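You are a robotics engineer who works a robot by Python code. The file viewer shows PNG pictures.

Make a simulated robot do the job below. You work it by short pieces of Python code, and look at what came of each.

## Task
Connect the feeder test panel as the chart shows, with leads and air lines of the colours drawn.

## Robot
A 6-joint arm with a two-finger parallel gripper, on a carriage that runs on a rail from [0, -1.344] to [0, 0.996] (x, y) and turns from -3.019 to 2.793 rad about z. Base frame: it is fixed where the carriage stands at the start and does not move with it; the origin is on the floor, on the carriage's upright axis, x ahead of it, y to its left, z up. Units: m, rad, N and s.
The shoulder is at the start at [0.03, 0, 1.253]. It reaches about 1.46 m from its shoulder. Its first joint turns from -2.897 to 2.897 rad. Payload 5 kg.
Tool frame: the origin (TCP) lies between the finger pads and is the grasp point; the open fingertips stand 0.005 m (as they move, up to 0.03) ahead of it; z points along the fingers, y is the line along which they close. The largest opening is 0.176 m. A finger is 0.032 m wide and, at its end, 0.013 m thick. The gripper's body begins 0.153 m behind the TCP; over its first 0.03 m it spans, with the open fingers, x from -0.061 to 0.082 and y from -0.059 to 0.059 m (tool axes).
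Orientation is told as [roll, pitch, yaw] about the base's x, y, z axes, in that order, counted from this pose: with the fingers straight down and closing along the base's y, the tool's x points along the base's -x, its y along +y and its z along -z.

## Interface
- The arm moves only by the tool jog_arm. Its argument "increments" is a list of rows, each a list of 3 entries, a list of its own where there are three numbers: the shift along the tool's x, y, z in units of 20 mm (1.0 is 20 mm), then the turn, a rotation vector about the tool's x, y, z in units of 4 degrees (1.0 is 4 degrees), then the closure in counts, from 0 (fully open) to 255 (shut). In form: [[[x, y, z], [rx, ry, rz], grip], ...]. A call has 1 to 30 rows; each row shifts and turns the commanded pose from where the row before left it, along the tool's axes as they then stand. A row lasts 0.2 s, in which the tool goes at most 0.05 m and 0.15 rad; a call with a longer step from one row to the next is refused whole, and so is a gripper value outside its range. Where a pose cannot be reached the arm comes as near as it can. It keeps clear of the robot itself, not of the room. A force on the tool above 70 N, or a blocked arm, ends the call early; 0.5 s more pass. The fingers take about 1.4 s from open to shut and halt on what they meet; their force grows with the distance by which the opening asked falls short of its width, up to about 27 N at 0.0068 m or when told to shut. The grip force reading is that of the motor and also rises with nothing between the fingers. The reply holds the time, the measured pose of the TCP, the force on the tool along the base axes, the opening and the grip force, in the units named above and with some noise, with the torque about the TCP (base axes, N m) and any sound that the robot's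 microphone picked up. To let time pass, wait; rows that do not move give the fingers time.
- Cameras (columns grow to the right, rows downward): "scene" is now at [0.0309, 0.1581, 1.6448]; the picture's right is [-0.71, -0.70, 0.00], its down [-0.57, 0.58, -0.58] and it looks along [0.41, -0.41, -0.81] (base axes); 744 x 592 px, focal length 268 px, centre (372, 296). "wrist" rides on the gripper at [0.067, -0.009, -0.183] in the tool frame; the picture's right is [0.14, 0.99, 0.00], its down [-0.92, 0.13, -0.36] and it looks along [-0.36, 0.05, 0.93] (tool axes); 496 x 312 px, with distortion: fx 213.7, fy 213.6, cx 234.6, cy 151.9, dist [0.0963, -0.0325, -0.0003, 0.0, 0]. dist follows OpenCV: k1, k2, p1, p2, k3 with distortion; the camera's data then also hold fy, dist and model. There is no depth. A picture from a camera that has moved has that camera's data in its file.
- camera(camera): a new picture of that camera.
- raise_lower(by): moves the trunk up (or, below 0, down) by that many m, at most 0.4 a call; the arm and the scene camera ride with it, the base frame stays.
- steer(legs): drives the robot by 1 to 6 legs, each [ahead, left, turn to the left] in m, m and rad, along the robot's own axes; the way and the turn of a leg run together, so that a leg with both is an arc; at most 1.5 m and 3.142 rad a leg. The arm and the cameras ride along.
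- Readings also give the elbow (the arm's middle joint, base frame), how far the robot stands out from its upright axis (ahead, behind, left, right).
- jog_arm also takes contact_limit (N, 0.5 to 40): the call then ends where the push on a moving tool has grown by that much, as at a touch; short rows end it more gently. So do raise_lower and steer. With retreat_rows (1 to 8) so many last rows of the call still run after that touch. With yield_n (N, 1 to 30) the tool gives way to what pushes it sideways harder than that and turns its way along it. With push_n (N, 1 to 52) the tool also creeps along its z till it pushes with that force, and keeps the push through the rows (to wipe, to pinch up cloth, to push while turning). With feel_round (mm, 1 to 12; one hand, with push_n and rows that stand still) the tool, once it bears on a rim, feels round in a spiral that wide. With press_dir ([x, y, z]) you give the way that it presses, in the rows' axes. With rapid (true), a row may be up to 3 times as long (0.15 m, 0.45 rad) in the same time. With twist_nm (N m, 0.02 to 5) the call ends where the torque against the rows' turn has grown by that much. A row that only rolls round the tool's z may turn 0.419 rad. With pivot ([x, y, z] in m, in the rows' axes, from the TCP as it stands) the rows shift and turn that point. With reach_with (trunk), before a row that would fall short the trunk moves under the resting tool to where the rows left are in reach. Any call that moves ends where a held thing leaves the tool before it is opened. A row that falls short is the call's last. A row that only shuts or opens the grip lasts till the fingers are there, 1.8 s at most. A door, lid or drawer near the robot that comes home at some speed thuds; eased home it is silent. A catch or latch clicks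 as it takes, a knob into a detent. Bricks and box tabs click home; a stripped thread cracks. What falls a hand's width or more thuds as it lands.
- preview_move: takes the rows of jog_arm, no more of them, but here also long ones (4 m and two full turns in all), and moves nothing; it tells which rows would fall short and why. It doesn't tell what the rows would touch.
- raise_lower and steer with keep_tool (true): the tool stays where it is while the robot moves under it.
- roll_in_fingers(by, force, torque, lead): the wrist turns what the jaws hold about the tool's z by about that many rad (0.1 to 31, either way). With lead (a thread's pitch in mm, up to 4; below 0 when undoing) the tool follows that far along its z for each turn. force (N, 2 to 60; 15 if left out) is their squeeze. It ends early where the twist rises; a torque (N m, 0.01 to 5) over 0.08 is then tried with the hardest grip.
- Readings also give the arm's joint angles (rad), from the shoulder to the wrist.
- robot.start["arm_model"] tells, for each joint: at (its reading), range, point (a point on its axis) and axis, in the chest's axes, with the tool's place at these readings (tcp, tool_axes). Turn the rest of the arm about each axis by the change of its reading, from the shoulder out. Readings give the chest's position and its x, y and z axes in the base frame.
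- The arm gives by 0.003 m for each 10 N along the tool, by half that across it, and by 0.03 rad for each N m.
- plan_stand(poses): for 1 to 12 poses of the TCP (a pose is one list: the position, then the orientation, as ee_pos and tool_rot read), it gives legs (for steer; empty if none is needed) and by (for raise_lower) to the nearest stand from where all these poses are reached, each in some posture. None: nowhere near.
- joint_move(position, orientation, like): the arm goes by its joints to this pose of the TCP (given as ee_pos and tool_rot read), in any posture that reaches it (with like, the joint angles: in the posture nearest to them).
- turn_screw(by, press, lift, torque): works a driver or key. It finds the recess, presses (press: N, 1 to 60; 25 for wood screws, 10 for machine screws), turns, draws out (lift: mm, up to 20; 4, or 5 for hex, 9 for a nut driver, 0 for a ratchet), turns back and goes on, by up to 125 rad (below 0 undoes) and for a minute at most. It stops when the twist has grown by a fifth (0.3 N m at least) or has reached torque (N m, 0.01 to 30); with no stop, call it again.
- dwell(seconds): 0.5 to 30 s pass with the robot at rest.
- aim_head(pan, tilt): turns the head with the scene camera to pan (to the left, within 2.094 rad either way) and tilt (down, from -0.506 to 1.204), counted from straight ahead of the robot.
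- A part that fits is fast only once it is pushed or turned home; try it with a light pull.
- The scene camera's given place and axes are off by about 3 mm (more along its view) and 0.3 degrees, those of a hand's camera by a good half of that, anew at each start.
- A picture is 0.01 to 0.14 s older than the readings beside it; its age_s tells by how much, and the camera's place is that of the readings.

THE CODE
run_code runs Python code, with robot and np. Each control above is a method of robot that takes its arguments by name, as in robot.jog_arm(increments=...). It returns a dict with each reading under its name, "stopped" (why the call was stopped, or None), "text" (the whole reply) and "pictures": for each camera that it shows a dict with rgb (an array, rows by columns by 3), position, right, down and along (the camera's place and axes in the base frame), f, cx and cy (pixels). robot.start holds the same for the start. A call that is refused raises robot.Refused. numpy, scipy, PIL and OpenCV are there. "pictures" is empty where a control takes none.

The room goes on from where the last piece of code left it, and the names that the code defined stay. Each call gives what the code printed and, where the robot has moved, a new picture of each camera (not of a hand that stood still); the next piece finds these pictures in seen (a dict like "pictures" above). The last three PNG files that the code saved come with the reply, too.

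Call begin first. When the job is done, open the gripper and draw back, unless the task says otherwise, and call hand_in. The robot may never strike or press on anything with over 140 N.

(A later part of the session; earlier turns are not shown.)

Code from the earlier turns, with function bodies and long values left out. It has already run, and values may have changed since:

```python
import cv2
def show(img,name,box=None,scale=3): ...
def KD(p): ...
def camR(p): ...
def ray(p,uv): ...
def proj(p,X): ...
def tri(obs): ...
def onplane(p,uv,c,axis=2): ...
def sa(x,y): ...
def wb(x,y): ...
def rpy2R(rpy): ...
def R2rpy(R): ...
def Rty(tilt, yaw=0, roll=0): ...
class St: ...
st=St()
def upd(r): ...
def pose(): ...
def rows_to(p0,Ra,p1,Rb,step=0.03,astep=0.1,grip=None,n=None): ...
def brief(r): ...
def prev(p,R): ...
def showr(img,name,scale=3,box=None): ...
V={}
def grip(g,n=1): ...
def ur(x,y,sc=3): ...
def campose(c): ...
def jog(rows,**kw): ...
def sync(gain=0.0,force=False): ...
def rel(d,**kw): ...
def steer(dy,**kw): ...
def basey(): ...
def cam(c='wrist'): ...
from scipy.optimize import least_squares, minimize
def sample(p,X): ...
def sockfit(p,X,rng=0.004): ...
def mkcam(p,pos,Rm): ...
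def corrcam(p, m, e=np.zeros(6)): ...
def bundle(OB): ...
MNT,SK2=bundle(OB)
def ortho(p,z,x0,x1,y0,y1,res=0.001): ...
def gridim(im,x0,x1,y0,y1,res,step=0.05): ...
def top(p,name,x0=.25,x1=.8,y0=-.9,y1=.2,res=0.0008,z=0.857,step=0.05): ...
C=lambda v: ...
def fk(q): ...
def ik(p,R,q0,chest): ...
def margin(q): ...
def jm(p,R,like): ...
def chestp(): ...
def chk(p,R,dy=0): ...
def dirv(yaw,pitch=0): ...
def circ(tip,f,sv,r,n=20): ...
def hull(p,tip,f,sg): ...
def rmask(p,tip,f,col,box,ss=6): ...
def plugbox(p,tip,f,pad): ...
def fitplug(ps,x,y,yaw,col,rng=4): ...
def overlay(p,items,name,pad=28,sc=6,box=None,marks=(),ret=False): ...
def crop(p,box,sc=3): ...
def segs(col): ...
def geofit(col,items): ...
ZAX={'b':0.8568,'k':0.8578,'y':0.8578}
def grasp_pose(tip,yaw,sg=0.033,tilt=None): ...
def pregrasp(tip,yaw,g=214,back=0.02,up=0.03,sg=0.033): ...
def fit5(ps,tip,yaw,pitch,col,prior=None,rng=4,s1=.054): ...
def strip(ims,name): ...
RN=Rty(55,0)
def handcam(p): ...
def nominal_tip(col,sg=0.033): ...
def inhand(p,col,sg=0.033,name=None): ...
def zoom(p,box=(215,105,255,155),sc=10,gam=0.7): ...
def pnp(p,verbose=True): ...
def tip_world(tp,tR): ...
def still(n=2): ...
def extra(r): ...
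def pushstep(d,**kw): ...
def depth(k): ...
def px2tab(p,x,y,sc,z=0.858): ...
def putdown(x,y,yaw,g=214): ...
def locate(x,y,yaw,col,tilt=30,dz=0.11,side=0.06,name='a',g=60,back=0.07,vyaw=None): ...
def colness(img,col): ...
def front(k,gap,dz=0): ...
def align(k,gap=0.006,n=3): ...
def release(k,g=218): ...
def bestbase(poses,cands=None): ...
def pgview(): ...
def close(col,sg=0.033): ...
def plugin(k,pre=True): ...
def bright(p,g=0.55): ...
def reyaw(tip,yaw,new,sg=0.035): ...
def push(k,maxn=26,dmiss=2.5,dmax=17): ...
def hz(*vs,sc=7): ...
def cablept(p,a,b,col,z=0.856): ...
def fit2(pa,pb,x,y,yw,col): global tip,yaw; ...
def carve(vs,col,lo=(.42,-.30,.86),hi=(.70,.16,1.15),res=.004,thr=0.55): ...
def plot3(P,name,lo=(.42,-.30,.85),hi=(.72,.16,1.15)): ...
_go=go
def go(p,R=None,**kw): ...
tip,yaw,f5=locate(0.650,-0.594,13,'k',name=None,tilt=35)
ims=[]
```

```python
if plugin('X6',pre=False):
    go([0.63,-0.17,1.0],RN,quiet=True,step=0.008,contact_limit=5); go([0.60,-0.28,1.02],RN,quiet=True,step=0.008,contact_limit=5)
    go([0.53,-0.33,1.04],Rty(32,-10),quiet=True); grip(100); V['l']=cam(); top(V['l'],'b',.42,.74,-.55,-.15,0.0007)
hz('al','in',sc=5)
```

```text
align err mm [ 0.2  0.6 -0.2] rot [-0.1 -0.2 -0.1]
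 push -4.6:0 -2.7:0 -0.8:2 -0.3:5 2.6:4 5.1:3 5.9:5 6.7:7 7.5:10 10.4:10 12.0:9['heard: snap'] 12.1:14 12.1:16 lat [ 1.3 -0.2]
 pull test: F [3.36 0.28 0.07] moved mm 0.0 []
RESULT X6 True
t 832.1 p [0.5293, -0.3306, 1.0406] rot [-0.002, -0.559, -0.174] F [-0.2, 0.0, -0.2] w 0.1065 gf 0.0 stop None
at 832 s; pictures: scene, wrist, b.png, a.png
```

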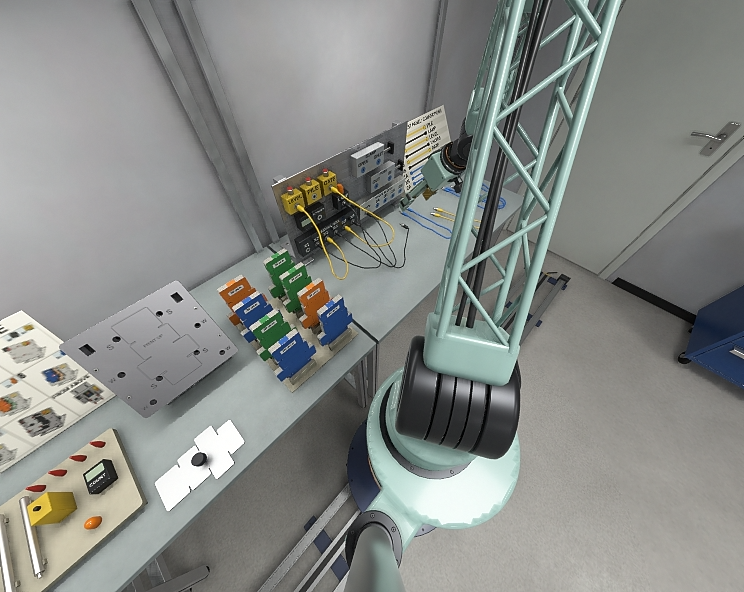

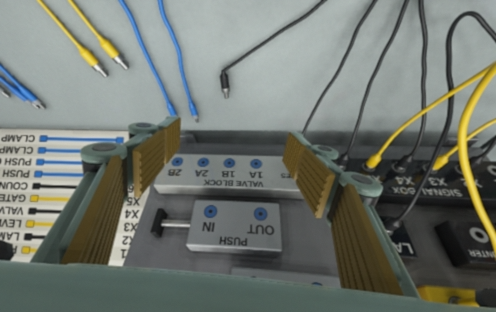

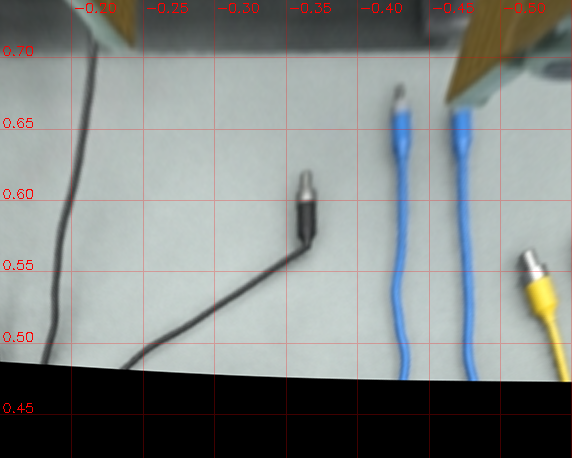

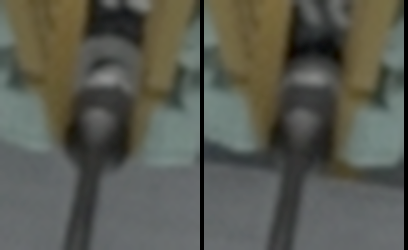

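```python
path=[([0.55,-0.35,0.94],RN),([0.39,-0.28,0.95],RN),([0.38,-0.05,0.97],RN),([0.45,-0.025,1.05],RN),(front('COUNTER',0),RN)]
print(bestbase(path))
steer(0.50-basey(),keep_tool=True)
go([0.56,-0.32,0.97],Rty(35,-10),quiet=True); still(1); pa=cam(); go([0.56,-0.39,0.97],Rty(35,10),quiet=True); still(1); pb=cam()
fit2(pa,pb,0.62,-0.364,0,'k')
grip(214); pregrasp(tip,yaw,sg=0.034); V['pg']=cam(); pgview()
```

```text
[(0.4, 0.02), (0.5, 0.23), (0.6, 0.44), (0.7, 0.66)]
t 837.5 p [0.5287, -0.3304, 1.0408] rot [-0.002, -0.559, -0.174] F [0.0, -0.1, 0.2] w 0.1065 gf 0.1 stop None
 base [0.0012, 0.5002, 1.2525]
flat [ 0.6152 -0.3669  0.8578] -5.8 0.739 5dof [ 0.6172 -0.3665  0.8605] -5.2 10.7 [0.763 0.807]
(array([ 1.26,  1.16,  1.49, -1.55, -0.85,  0.61]), 0.9)
t 841.6 p [0.5592, -0.3896, 0.9702] rot [-0.002, -0.608, 0.176] F [0.0, 0.7, -0.1] w 0.0285 gf 0.2 stop None
t 846.1 p [0.566, -0.3619, 0.883] rot [0.001, -0.966, -0.106] F [-0.2, -0.2, 0.4] w 0.0285 gf 0.1 stop None
at 846 s; pictures: scene, wrist, a.png
```

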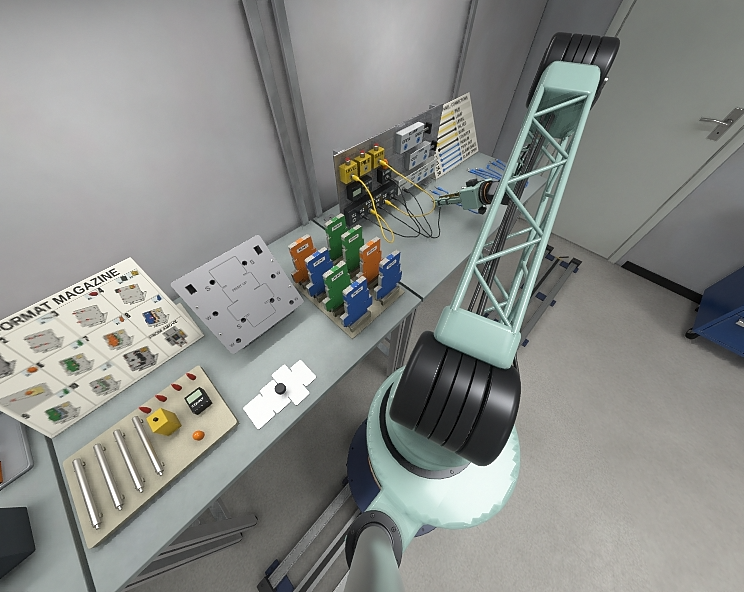

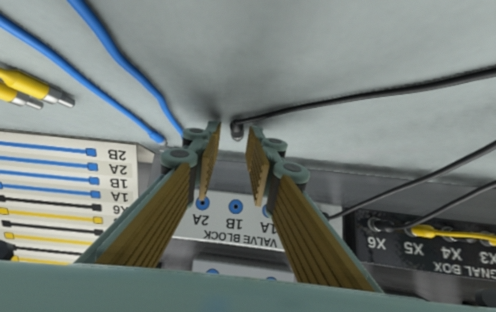

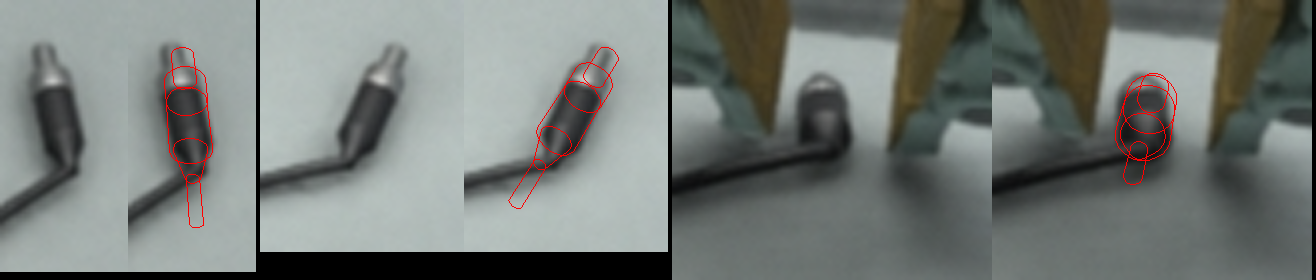

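```python
def fitbody(ps,x,y,yaw,col,rng=3):
    ps=[p if 'fixed' in p else corrcam(p,MNT) for p in ps]; z=ZAX[col]; cs=[colness(p['rgb'],col) for p in ps]
    c0=np.array([x,y,z])-.03*dirv(yaw)
    def T(v): f=dirv(yaw+v[2]); return c0+np.array([v[0],v[1],0])*1e-3+.03*f,f
    v=np.zeros(3)
    for it in range(3):
        tip,f=T(v); D=[]
        for p,c in zip(ps,cs):
            box=plugbox(p,tip,f,14); x0,y0,x1,y1=box; w=np.zeros((y1-y0,x1-x0),np.uint8)
            cv2.fillConvexPoly(w,np.round(hull(p,tip,f,(.019,.0105,.041,.0105))-[x0,y0]).astype(np.int32),1); D.append((p,box,w>0,c[y0:y1,x0:x1]))
        def cost(v):
            tip,f=T(v); return 1-np.mean([np.corrcoef(rmask(p,tip,f,col,b)[w]+1e-6*np.arange(w.sum()),c[w])[0,1] for p,b,w,c in D])
        o=minimize(cost,v,method='Nelder-Mead',options=dict(xatol=.05,fatol=1e-4,initial_simplex=v+np.vstack([np.zeros(3),np.diag([1.5,1.5,4.])]))); v=o.x
    tip,f=T(v); return tip,yaw+v[2],1-o.fun
tb,yb,q=fitbody([pa,pb],0.617,-0.364,0,'k'); print(tb,yb,q)
tip,yaw=tb,(yb+0.5)/2; tip=reyaw(tb,yb,yaw,0.03)[0]
rel([0,0,0.012],step=0.006,quiet=True); gp,gR=grasp_pose(tip,yaw,0.034); go(gp+[0,0,0.008],gR,quiet=True); go(gp,gR,step=0.004,contact_limit=6,gain=0); V['pg']=cam()
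st.ims=[overlay(p,[(tip,dirv(yaw),'k')],'',pad=14,sc=4,ret=True) for p in(pa,pb)]; pgview()
```

```text
[ 0.6156 -0.3631  0.8578] 1.299109456915465 0.8797401590555197
t 848.8 p [0.5658, -0.3639, 0.8832] rot [0.005, -0.958, 0.009] F [0.5, 0.4, -0.4] w 0.0285 gf 0.0 stop None
at 849 s; pictures: scene, wrist, a.png
```

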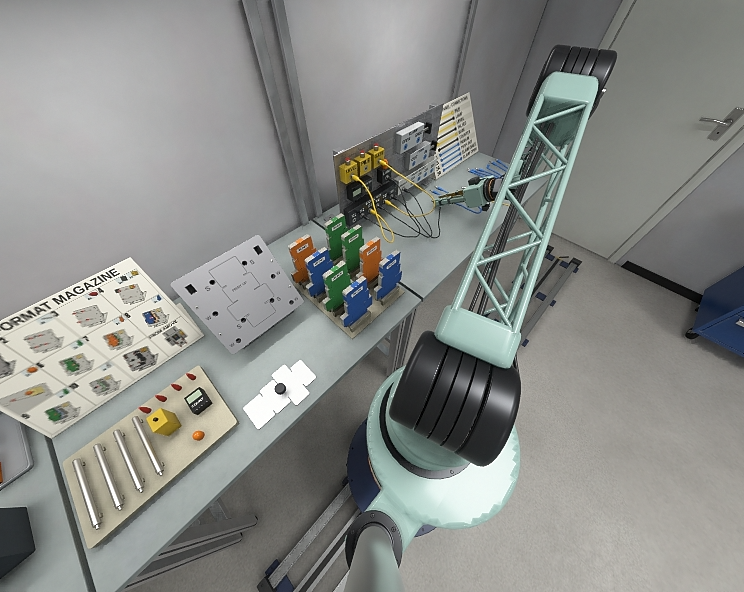

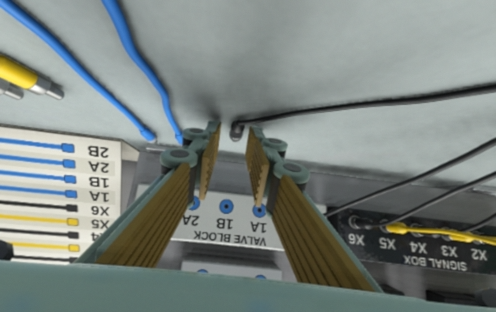

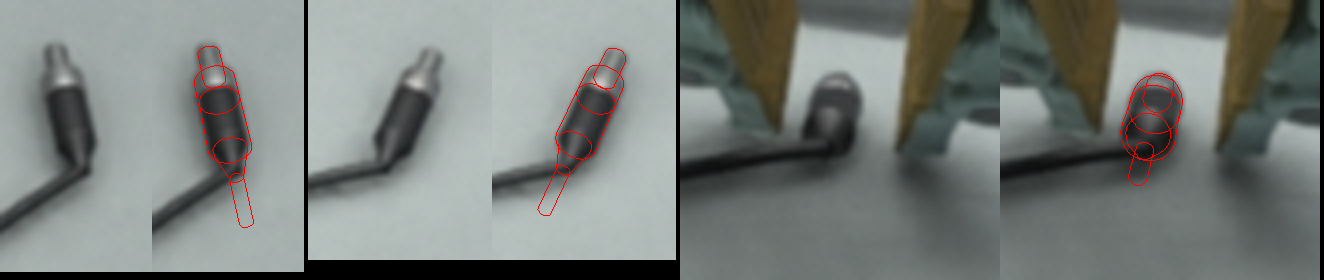

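```python
close('k',0.034)
rel([0,0,0.04],step=0.012,quiet=True)
for P in ([0.54,-0.36,0.94],[0.39,-0.30,0.945],[0.385,-0.05,0.96],[0.44,-0.025,1.05],[0.57,-0.012,1.08]):
    r=go(P,RN,step=0.012,quiet=True,contact_limit=6)
    if r['stopped']: break
else: go(front('COUNTER',0.03,0.008),RN,step=0.01,contact_limit=6)
V['h1']=cam(); print(extra(still()))
strip([zoom(V['gr'],sc=6),zoom(V['h1'],sc=6),crop(cam('scene'),(320,140,470,260),3)],'a')
```

```text
t 849.6 p [0.5658, -0.3638, 0.8835] rot [0.003, -0.958, 0.009] F [0.5, 0.5, 0.2] w 0.0143 gf 26.8 stop None
 dz -0.6
t 883.9 p [0.6274, -0.0108, 1.074] rot [-0.003, -0.96, -0.001] F [-0.8, -0.1, -0.3] w 0.0143 gf 27.2 stop None
['mean force: [0.17, -0.24, 0.29]']
at 884 s; pictures: scene, wrist, a.png
```

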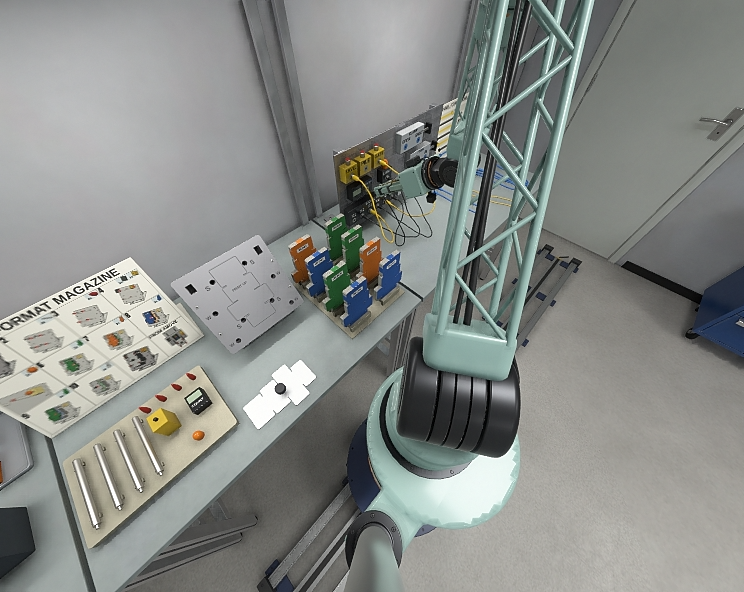

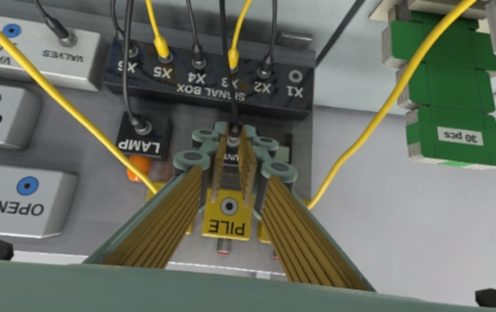

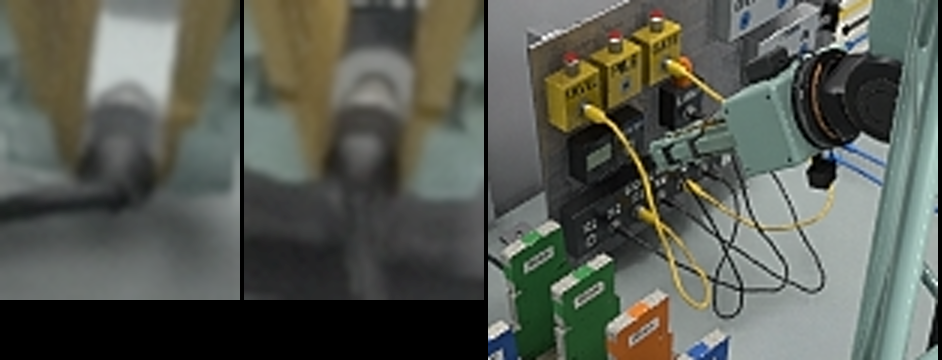

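```python
if plugin('COUNTER',pre=False):
    go([0.56,-0.012,1.16],Rty(52,0),quiet=True,step=0.015); go([0.45,-0.03,1.22],Rty(32,0),quiet=True); grip(60); V['l']=cam(); showr(V['l']['rgb'],'b',2)
hz('al','in',sc=5)
```

```text
align err mm [ 0.7  0.4 -0. ] rot [-0.1  0.  -0.2]
 push -4.3:0 -3.0:-0 -1.1:0 1.3:2 2.8:3 4.6:3 5.9:5 6.3:7 7.2:9 7.9:12 10.6:11['heard: snap'] 11.9:11 12.3:13 12.4:16 lat [ 0.9 -0.3]
 pull test: F [3.55 0.15 0.18] moved mm -0.1 []
RESULT COUNTER True
t 908.4 p [0.4501, -0.0295, 1.2213] rot [0.0, -0.553, -0.002] F [0.8, -0.4, 0.2] w 0.1344 gf 0.0 stop None
at 908 s; pictures: scene, wrist, b.png, a.png
```

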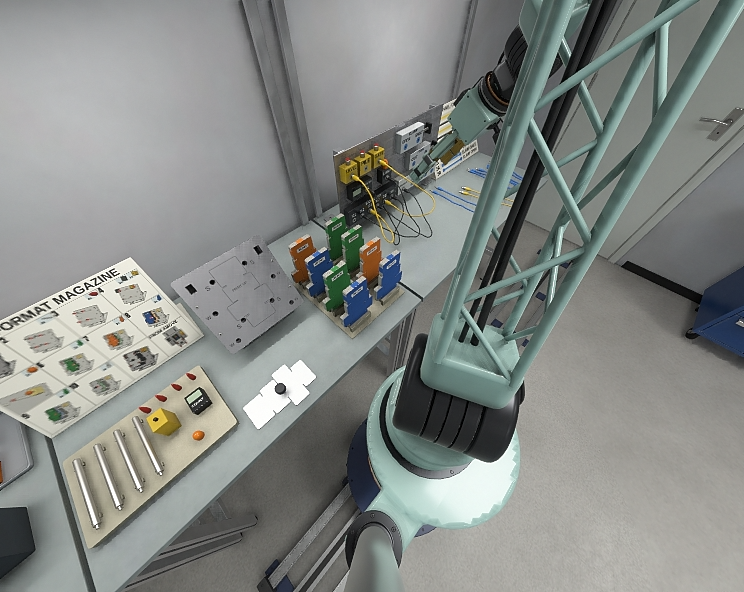

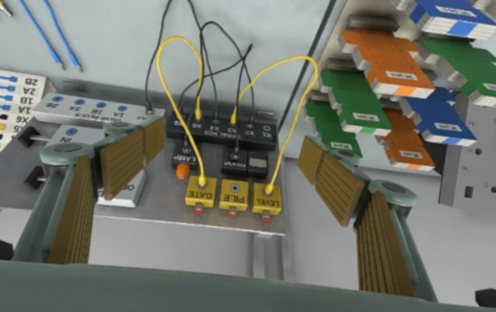

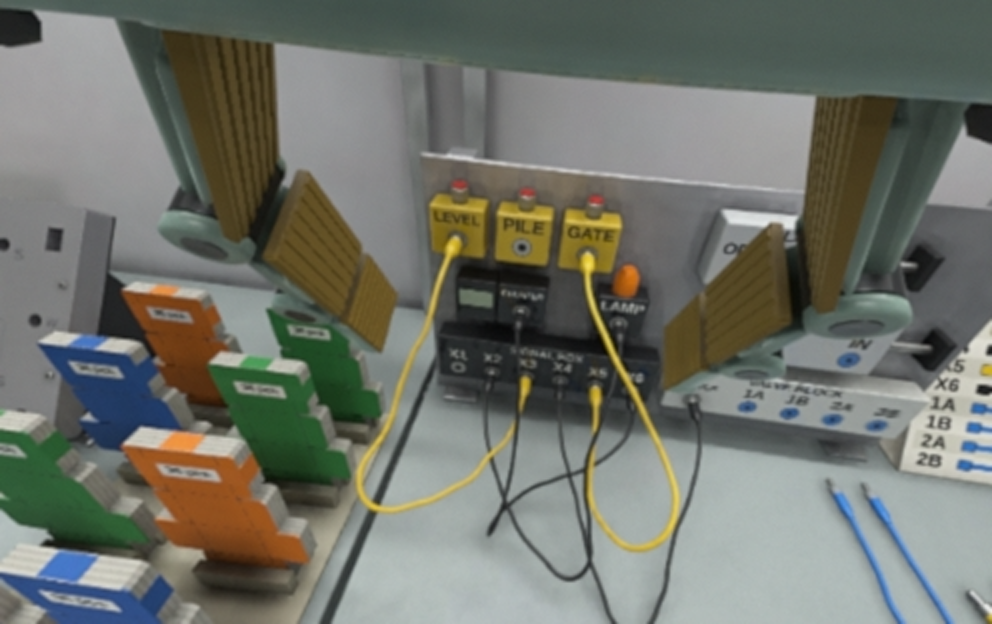

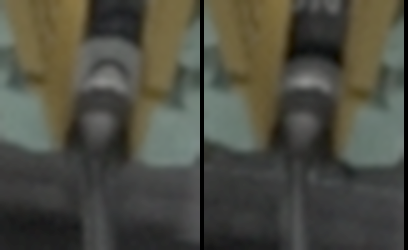

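```python
grip(120); go([0.46,-0.10,1.20],Rty(38,5),quiet=True); steer(0.08-basey())
tip,yaw,f5=locate(0.562,-0.5164,20,'y',name=None,tilt=35)
grip(214); pregrasp(tip,yaw); V['pg']=cam(); st.pcol='y'; pgview()
```

```text
t 909.4 p [0.4502, -0.0296, 1.2212] rot [0.0, -0.553, -0.002] F [0.8, 0.4, 0.8] w 0.0932 gf 0.1 stop None
t 913.5 p [0.4614, -0.5172, 1.2008] rot [0.003, -0.66, 0.092] F [-0.2, -0.1, 0.8] w 0.0932 gf 0.0 stop None
 base [-0.0005, 0.0819, 1.253]
flat [ 0.5622 -0.5166  0.8578] 19.1 0.982 | 5dof [ 0.5624 -0.5165  0.8579] 19.1 1.1 [0.985 0.981]
t 919.0 p [0.5352, -0.5889, 0.9682] rot [0.001, -0.609, 0.528] F [0.3, 0.7, -0.9] w 0.0282 gf 0.0 stop None
t 923.1 p [0.517, -0.5336, 0.8835] rot [-0.002, -0.964, 0.338] F [0.0, -0.1, -0.8] w 0.0282 gf 0.0 stop None
at 923 s; pictures: scene, wrist, a.png
```

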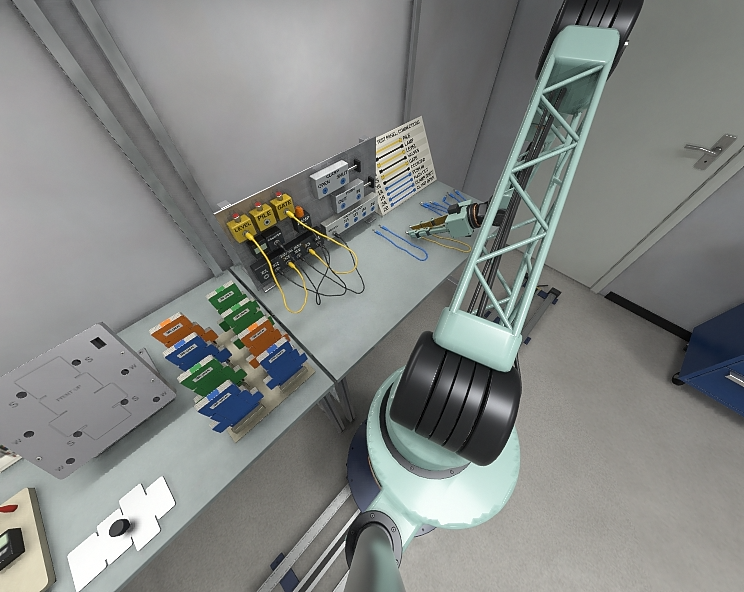

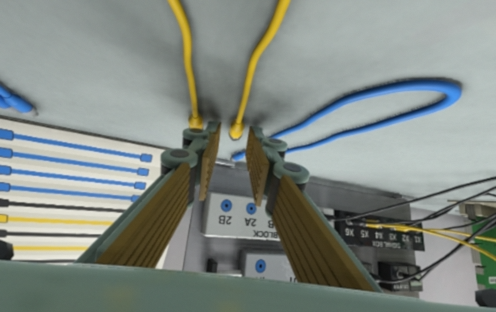

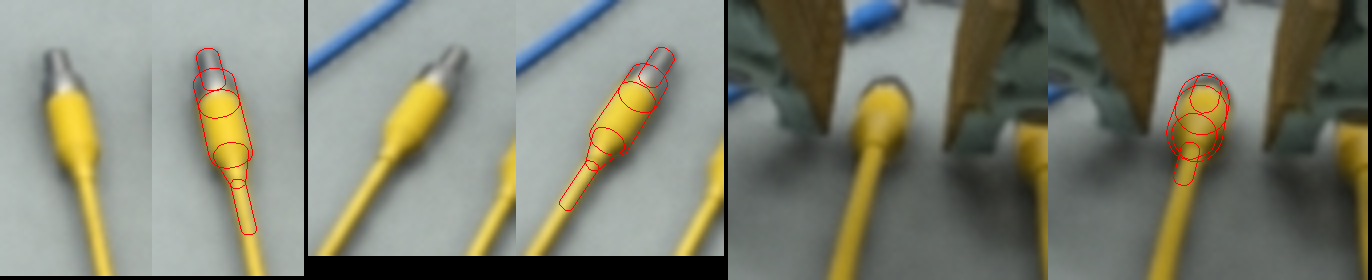

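```python
close('y')
rel([0,0,0.05],step=0.012,quiet=True)
go([0.50,-0.53,1.20],RN,step=0.015,quiet=True)
go([0.51,-0.53,1.47],RN,step=0.015,quiet=True)
steer(0.22); steer(0.60-basey(),keep_tool=True)
go([0.515,-0.305,1.44],RN,step=0.008,quiet=True); upd(robot.dwell(seconds=1.5))
ims=[]
for i,P in enumerate(([0.52,-0.305,1.385],[0.495,-0.265,1.35],[0.45,-0.18,1.30],[0.41,-0.09,1.22],[0.39,-0.02,1.13],[0.43,0.025,1.07],[0.52,0.035,1.035])):
    go(P,RN,step=0.01,quiet=True)
    if i in(0,2,4,6): ims.append(crop(cam('scene'),(360,100,510,300),2))
strip(ims,'a')
```

```text
t 923.9 p [0.5169, -0.5335, 0.8834] rot [-0.002, -0.964, 0.338] F [1.0, -0.2, 0.4] w 0.0141 gf 26.8 stop None
 dz -0.1
t 935.8 p [0.5095, -0.3076, 1.4687] rot [-0.004, -0.959, -0.001] F [1.1, -0.4, -0.1] w 0.0141 gf 26.9 stop None
 base [-0.0014, 0.3034, 1.2546]
t 942.4 p [0.5075, -0.3114, 1.4696] rot [-0.007, -0.959, -0.003] F [0.1, 0.0, -0.5] w 0.0141 gf 26.3 stop None
 base [0.0004, 0.5975, 1.2539]
at 965 s; pictures: scene, wrist, a.png
```

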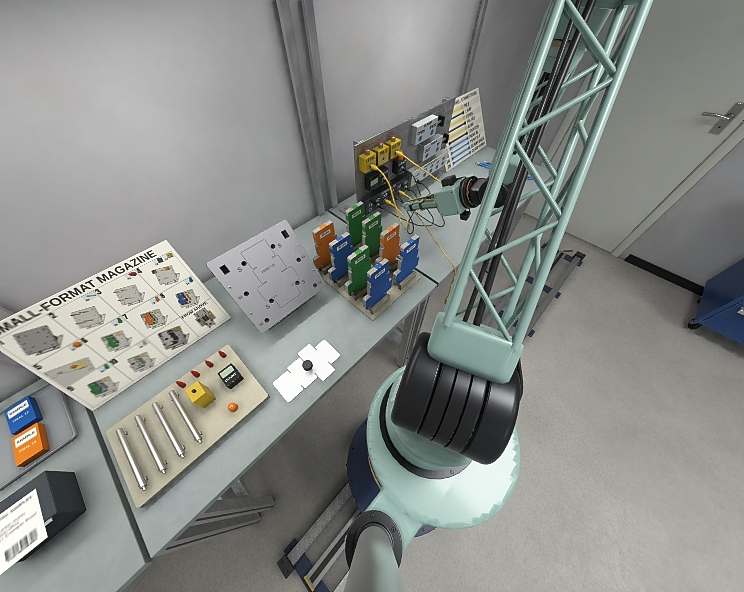

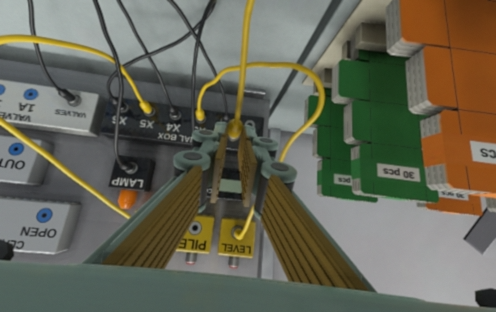

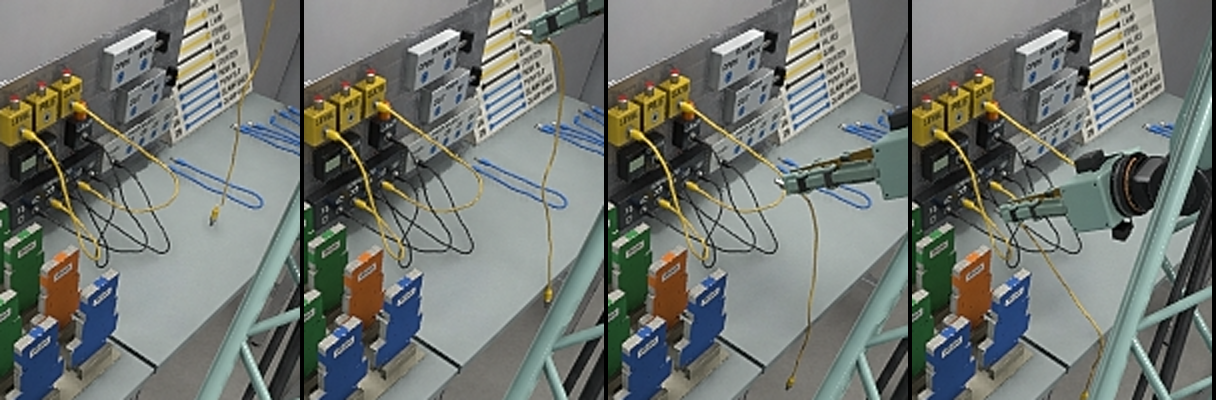

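```python
Sx=cam('scene'); print([onplane(Sx,(467,212),z) for z in(0.852,0.87,0.89)])
ims=[]
for P in ([0.42,0.02,1.10],[0.33,-0.03,1.22],[0.32,-0.08,1.36],[0.33,-0.12,1.48]):
    r=go(P,RN,step=0.012,quiet=True,contact_limit=4); ims.append(crop(cam('scene'),(380,60,530,340),1.6))
    if r['stopped']: break
strip(ims,'a')
```

```text
[array([ 0.4498, -0.3082,  0.852 ]), array([ 0.4402, -0.284 ,  0.87  ]), array([ 0.4297, -0.2572,  0.89  ])]
at 994 s; pictures: scene, wrist, a.png
```

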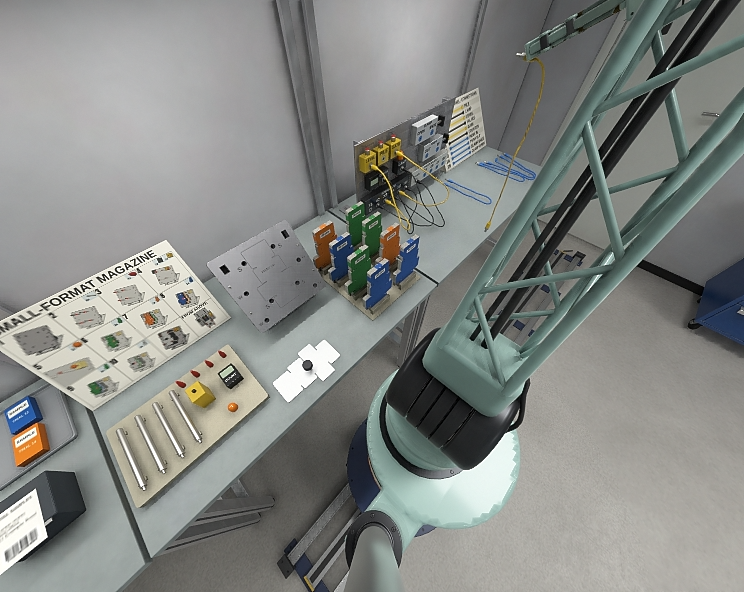

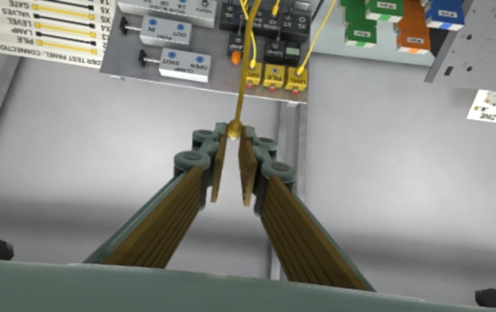

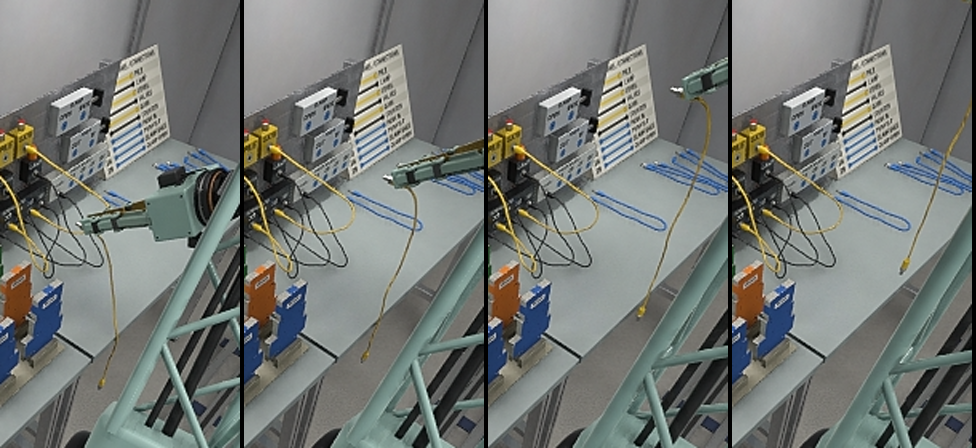

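```python
go([0.42,-0.12,1.48],RN,step=0.01,quiet=True)
steer(-0.23); go([0.70,-0.35,1.45],RN,step=0.008,quiet=True); upd(robot.dwell(seconds=2))
ims=[]
for i,P in enumerate(([0.715,-0.35,1.39],[0.665,-0.345,1.36],[0.59,-0.33,1.31],[0.51,-0.31,1.23],[0.45,-0.28,1.13])):
    go(P,RN,step=0.01,quiet=True)
    if i in(0,2,3,4): ims.append(crop(cam('scene'),(350,100,500,300),2))
strip(ims,'a')
```

```text
t 998.6 p [0.4203, -0.35, 1.4792] rot [0.004, -0.96, -0.001] F [0.4, -0.8, 0.3] w 0.0141 gf 27.2 stop None
 base [0.0007, 0.3663, 1.2528]
at 1023 s; pictures: scene, wrist, a.png
```

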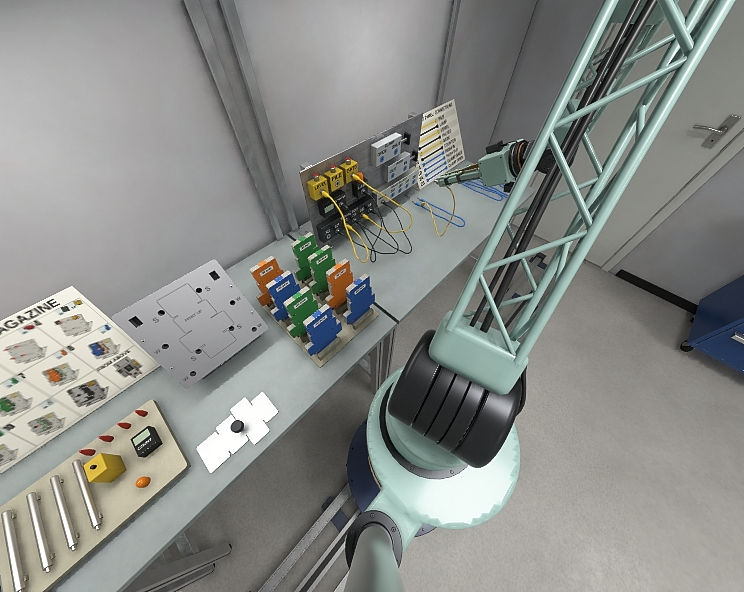

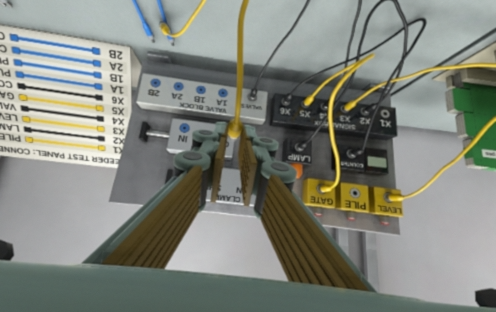

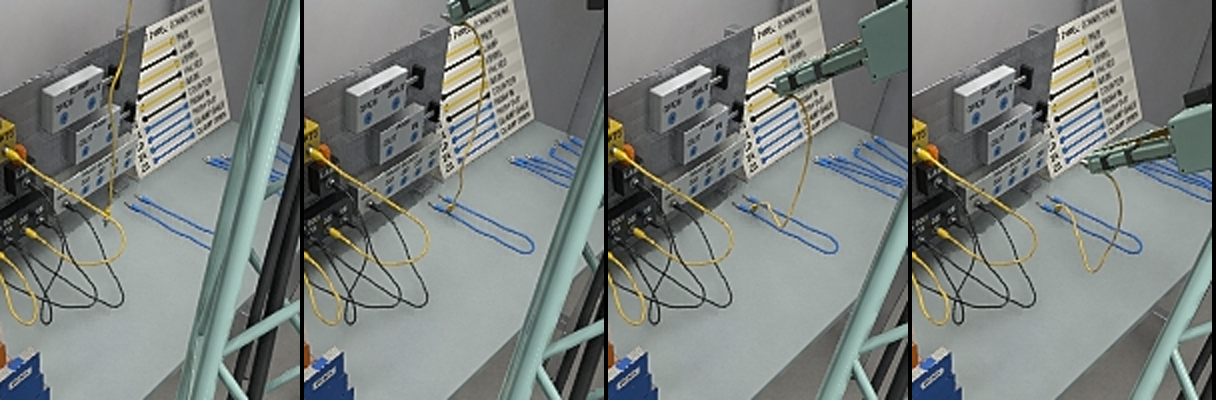

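```python
go([0.42,-0.25,1.08],RN,step=0.01,quiet=True); ims=[]
steer(0.12,contact_limit=6); ims.append(crop(cam('scene'),(350,140,500,300),2.5))
steer(0.13,contact_limit=6); ims.append(crop(cam('scene'),(350,140,500,300),2.5))
go([0.44,0.025,1.07],RN,step=0.01,quiet=True); go([0.52,0.035,1.035],RN,step=0.01,quiet=True); ims.append(crop(cam('scene'),(350,140,500,300),2.5))
strip(ims,'a')
```

```text
t 1027.8 p [0.4187, -0.1306, 1.0804] rot [0.001, -0.96, 0.0] F [0.4, -0.3, 0.0] w 0.0141 gf 26.8 stop None
 base [0.0002, 0.4861, 1.253]
t 1031.0 p [0.4201, 0.0011, 1.0797] rot [0.001, -0.96, -0.001] F [0.5, 0.9, 0.5] w 0.0141 gf 26.8 stop None
 base [0.0009, 0.6165, 1.2548]
at 1035 s; pictures: scene, wrist, a.png
```

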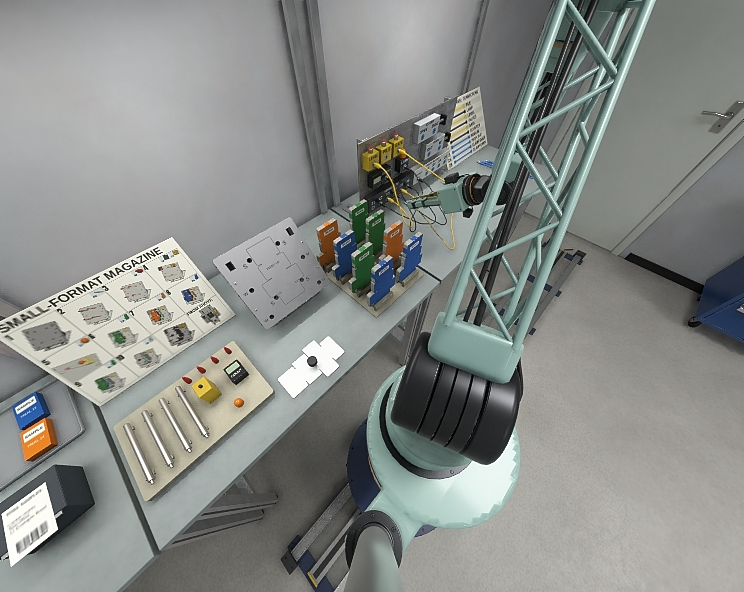

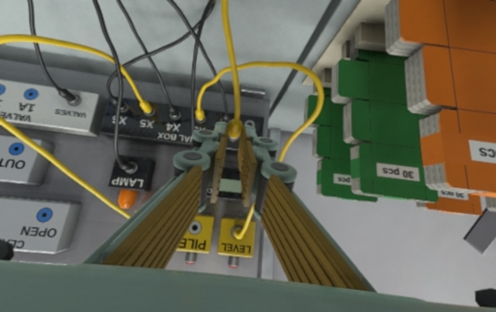

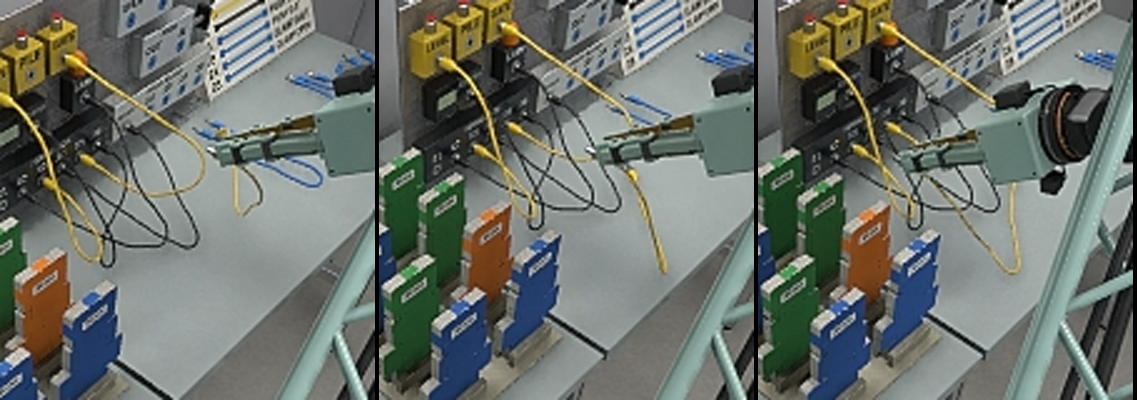

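```python
go([0.60,0.045,1.005],RN,step=0.008,quiet=True,contact_limit=5)
r=go(front('X1',0.03,0.008),RN,step=0.006,contact_limit=5); V['h1']=cam(); print(extra(still()))
strip([zoom(V['gr'],sc=6),zoom(V['h1'],sc=6),crop(cam('scene'),(350,140,500,260),3)],'a')
```

```text
t 1041.1 p [0.6295, 0.0664, 0.9675] rot [0.002, -0.96, -0.001] F [1.8, 0.9, -0.1] w 0.0141 gf 26.3 stop None
['mean force: [-0.57, 0.18, -0.24]']
at 1042 s; pictures: scene, wrist, a.png
```

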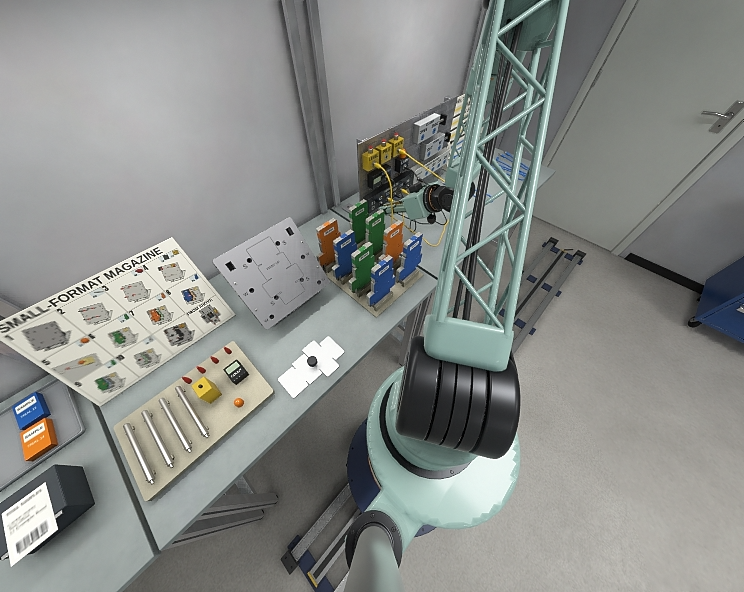

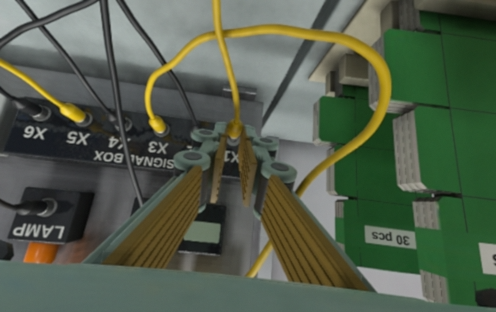

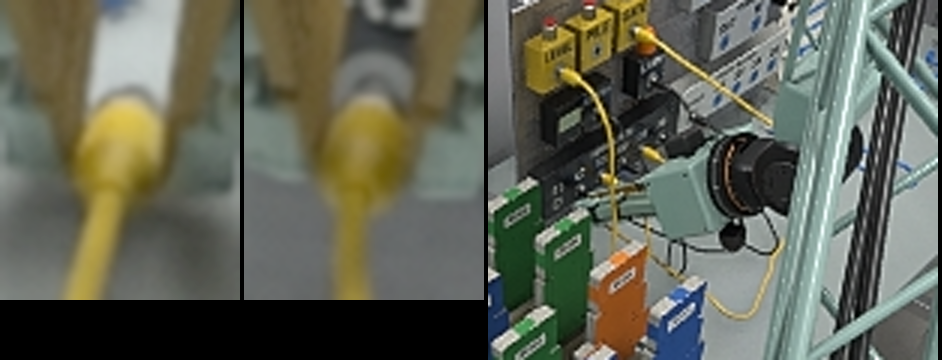

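```python
if plugin('X1',pre=False):
    go([0.60,0.045,1.015],RN,step=0.008,quiet=True,contact_limit=5); go([0.50,0.03,1.06],RN,step=0.012,quiet=True,contact_limit=5)
    go([0.42,-0.05,1.16],Rty(40,-10),quiet=True); go([0.40,-0.20,1.13],Rty(25,-25),quiet=True); grip(80); V['l']=cam(); top(V['l'],'b',.30,.70,-.5,.05,0.0007)
hz('al','in',sc=5)
```

```text
align err mm [-0.1  0.5 -0.3] rot [0.1 0.1 0. ]
 push -4.1:0 -2.8:-0 0.3:0 0.5:2 1.4:5(3,0) 4.2:3 6.3:3 7.7:5 7.8:7 8.4:10 11.9:10 11.8:9['heard: snap'] 13.3:11 13.7:14 13.6:16 lat [ 1.8 -0.4]
 pull test: F [ 3.59 -0.74  0.14] moved mm 0.2 []
RESULT X1 True
t 1074.7 p [0.4007, -0.1996, 1.1304] rot [0.002, -0.432, -0.437] F [-0.6, -0.3, -0.2] w 0.1203 gf 0.0 stop None
at 1075 s; pictures: scene, wrist, b.png, a.png
```

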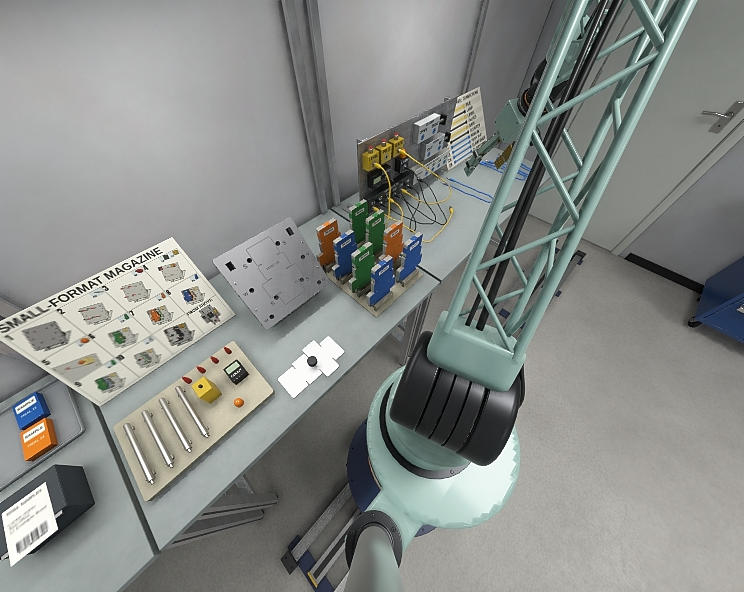

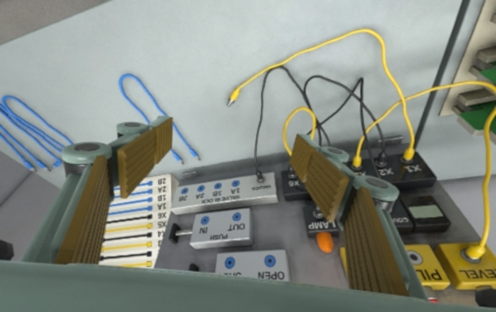

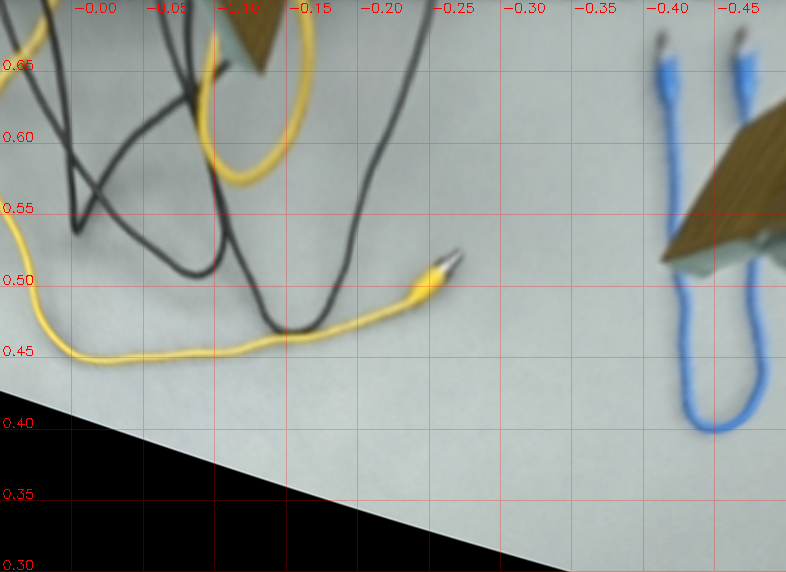

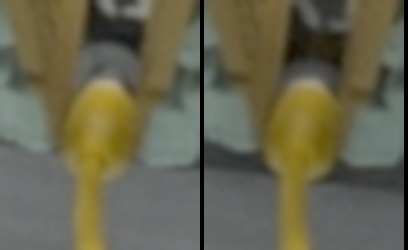

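```python
def fit2(pa,pb,x,y,yw,col):
    global tip,yaw
    t0,y0,q=fitplug([pa,pb],x,y,yw,col); t1,y1,q1=fitbody([pa,pb],t0[0],t0[1],y0,col); f5=fit5([pa,pb],t1,y1,0,col,rng=0,s1=.046)
    print('flat',t0,round(y0,1),round(q,3),'| body',t1,round(y1,1),round(q1,3),'| 5dof',f5[0],round(f5[1],1),round(f5[2],1),f5[3])
    tip,yaw=((t0+t1)/2,(y0+y1)/2) if abs(y0-y1)<3 else (t1,y1)
    st.ims=[overlay(p,[(tip,dirv(yaw),col)],'',pad=14,sc=4,ret=True) for p in(pa,pb)]; st.pcol=col; print(chk(*grasp_pose(tip,yaw)))
print(chk(*grasp_pose(np.array([0.523,-0.272,0.858]),-45)))
grip(150); go([0.43,-0.24,1.02],Rty(35,-35),quiet=True); go([0.46,-0.27,0.97],Rty(35,-30),quiet=True); still(1); pa=cam(); go([0.50,-0.27,0.97],Rty(35,-55),quiet=True); still(1); pb=cam()
fit2(pa,pb,0.523,-0.272,-45,'y')
grip(214); pregrasp(tip,yaw); V['pg']=cam(); pgview()
```

```text
(array([ 1.19,  1.06,  1.91, -0.46, -0.81,  0.09]), 0.66)
t 1075.7 p [0.4007, -0.1997, 1.1303] rot [0.002, -0.432, -0.437] F [-0.5, 0.1, 0.0] w 0.0719 gf 0.1 stop None
flat [ 0.5191 -0.2719  0.8578] -51.2 0.956 | body [ 0.5215 -0.27    0.8578] -45.6 0.985 | 5dof [ 0.5214 -0.2703  0.8575] -46.3 -0.0 [0.985 0.987]
(array([ 1.19,  1.06,  1.92, -0.44, -0.81,  0.08]), 0.65)
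t 1081.9 p [0.5005, -0.2713, 0.9704] rot [-0.005, -0.611, -0.956] F [1.3, 0.6, -0.7] w 0.0283 gf 0.1 stop None
t 1086.5 p [0.4896, -0.2353, 0.8827] rot [0.0, -0.959, -0.794] F [-0.5, 0.1, 0.3] w 0.0283 gf 0.0 stop None
at 1086 s; pictures: scene, wrist, a.png
```

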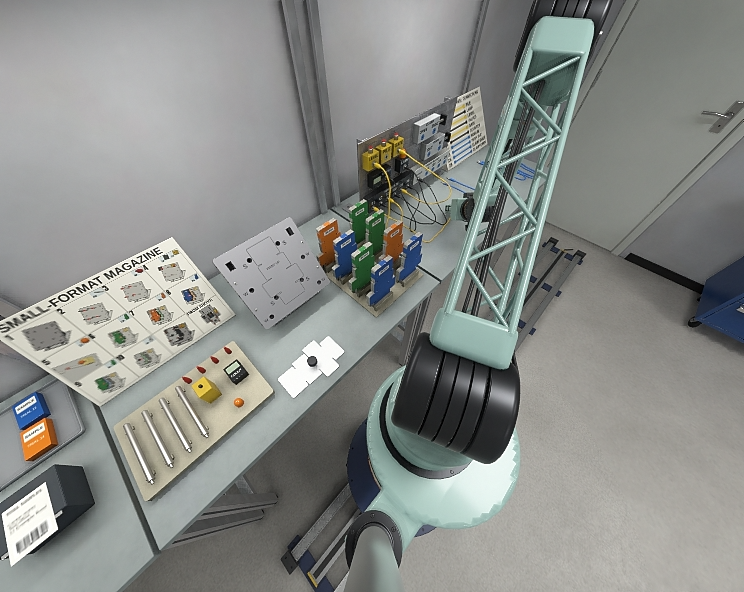

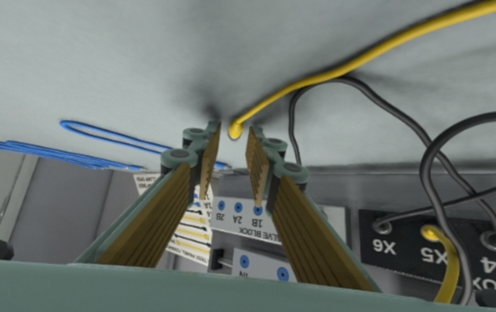

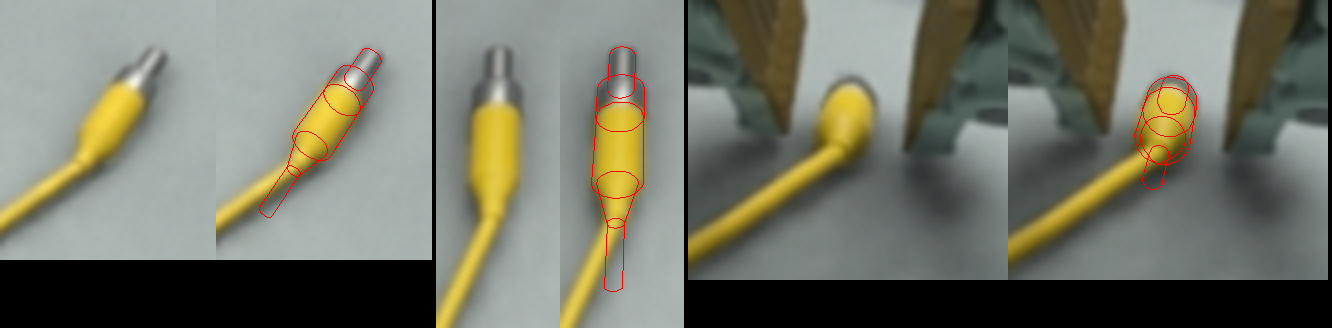

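```python
close('y')
rel([-0.005,0.005,0.035],step=0.012,quiet=True)
ok=True
for P,yw in (([0.43,-0.19,0.94],-30),([0.40,-0.11,0.99],-10),([0.41,-0.02,1.09],0),([0.55,-0.006,1.165],0)):
    r=go(P,Rty(55,yw),step=0.012,astep=0.06,quiet=True,contact_limit=6)
    if r['stopped']: ok=False;break
if ok and plugin('PILE'):
    go([0.56,-0.006,1.23],Rty(52,0),quiet=True,step=0.015); go([0.45,-0.05,1.25],Rty(32,0),quiet=True); grip(40); V['l']=cam(); showr(V['l']['rgb'],'b',2)
hz('gr','h1','al','in',sc=5)
```

```text
t 1087.2 p [0.4896, -0.2353, 0.8827] rot [0.0, -0.959, -0.794] F [-0.4, 0.4, -0.2] w 0.014 gf 26.6 stop None
 dz -0.1
 align err mm [ 0.7  0.4 -0.2] rot [-0.1 -0.1 -0.1]
 push -5.4:1 -3.8:0 -1.7:0 0.3:-0 0.9:1 4.0:3 4.8:5 7.5:4 7.2:6 9.0:9 9.5:12(2,-0) 12.3:9['heard: snap'] 14.3:10 14.1:13 13.5:16 lat [1.3 0.1]
 pull test: F [ 3.41 -0.54  0.19] moved mm 0.7 []
RESULT PILE True
t 1135.2 p [0.4484, -0.0511, 1.2508] rot [0.0, -0.563, 0.006] F [-0.2, 0.1, -0.8] w 0.1483 gf 0.1 stop None
at 1135 s; pictures: scene, wrist, b.png, a.png
```

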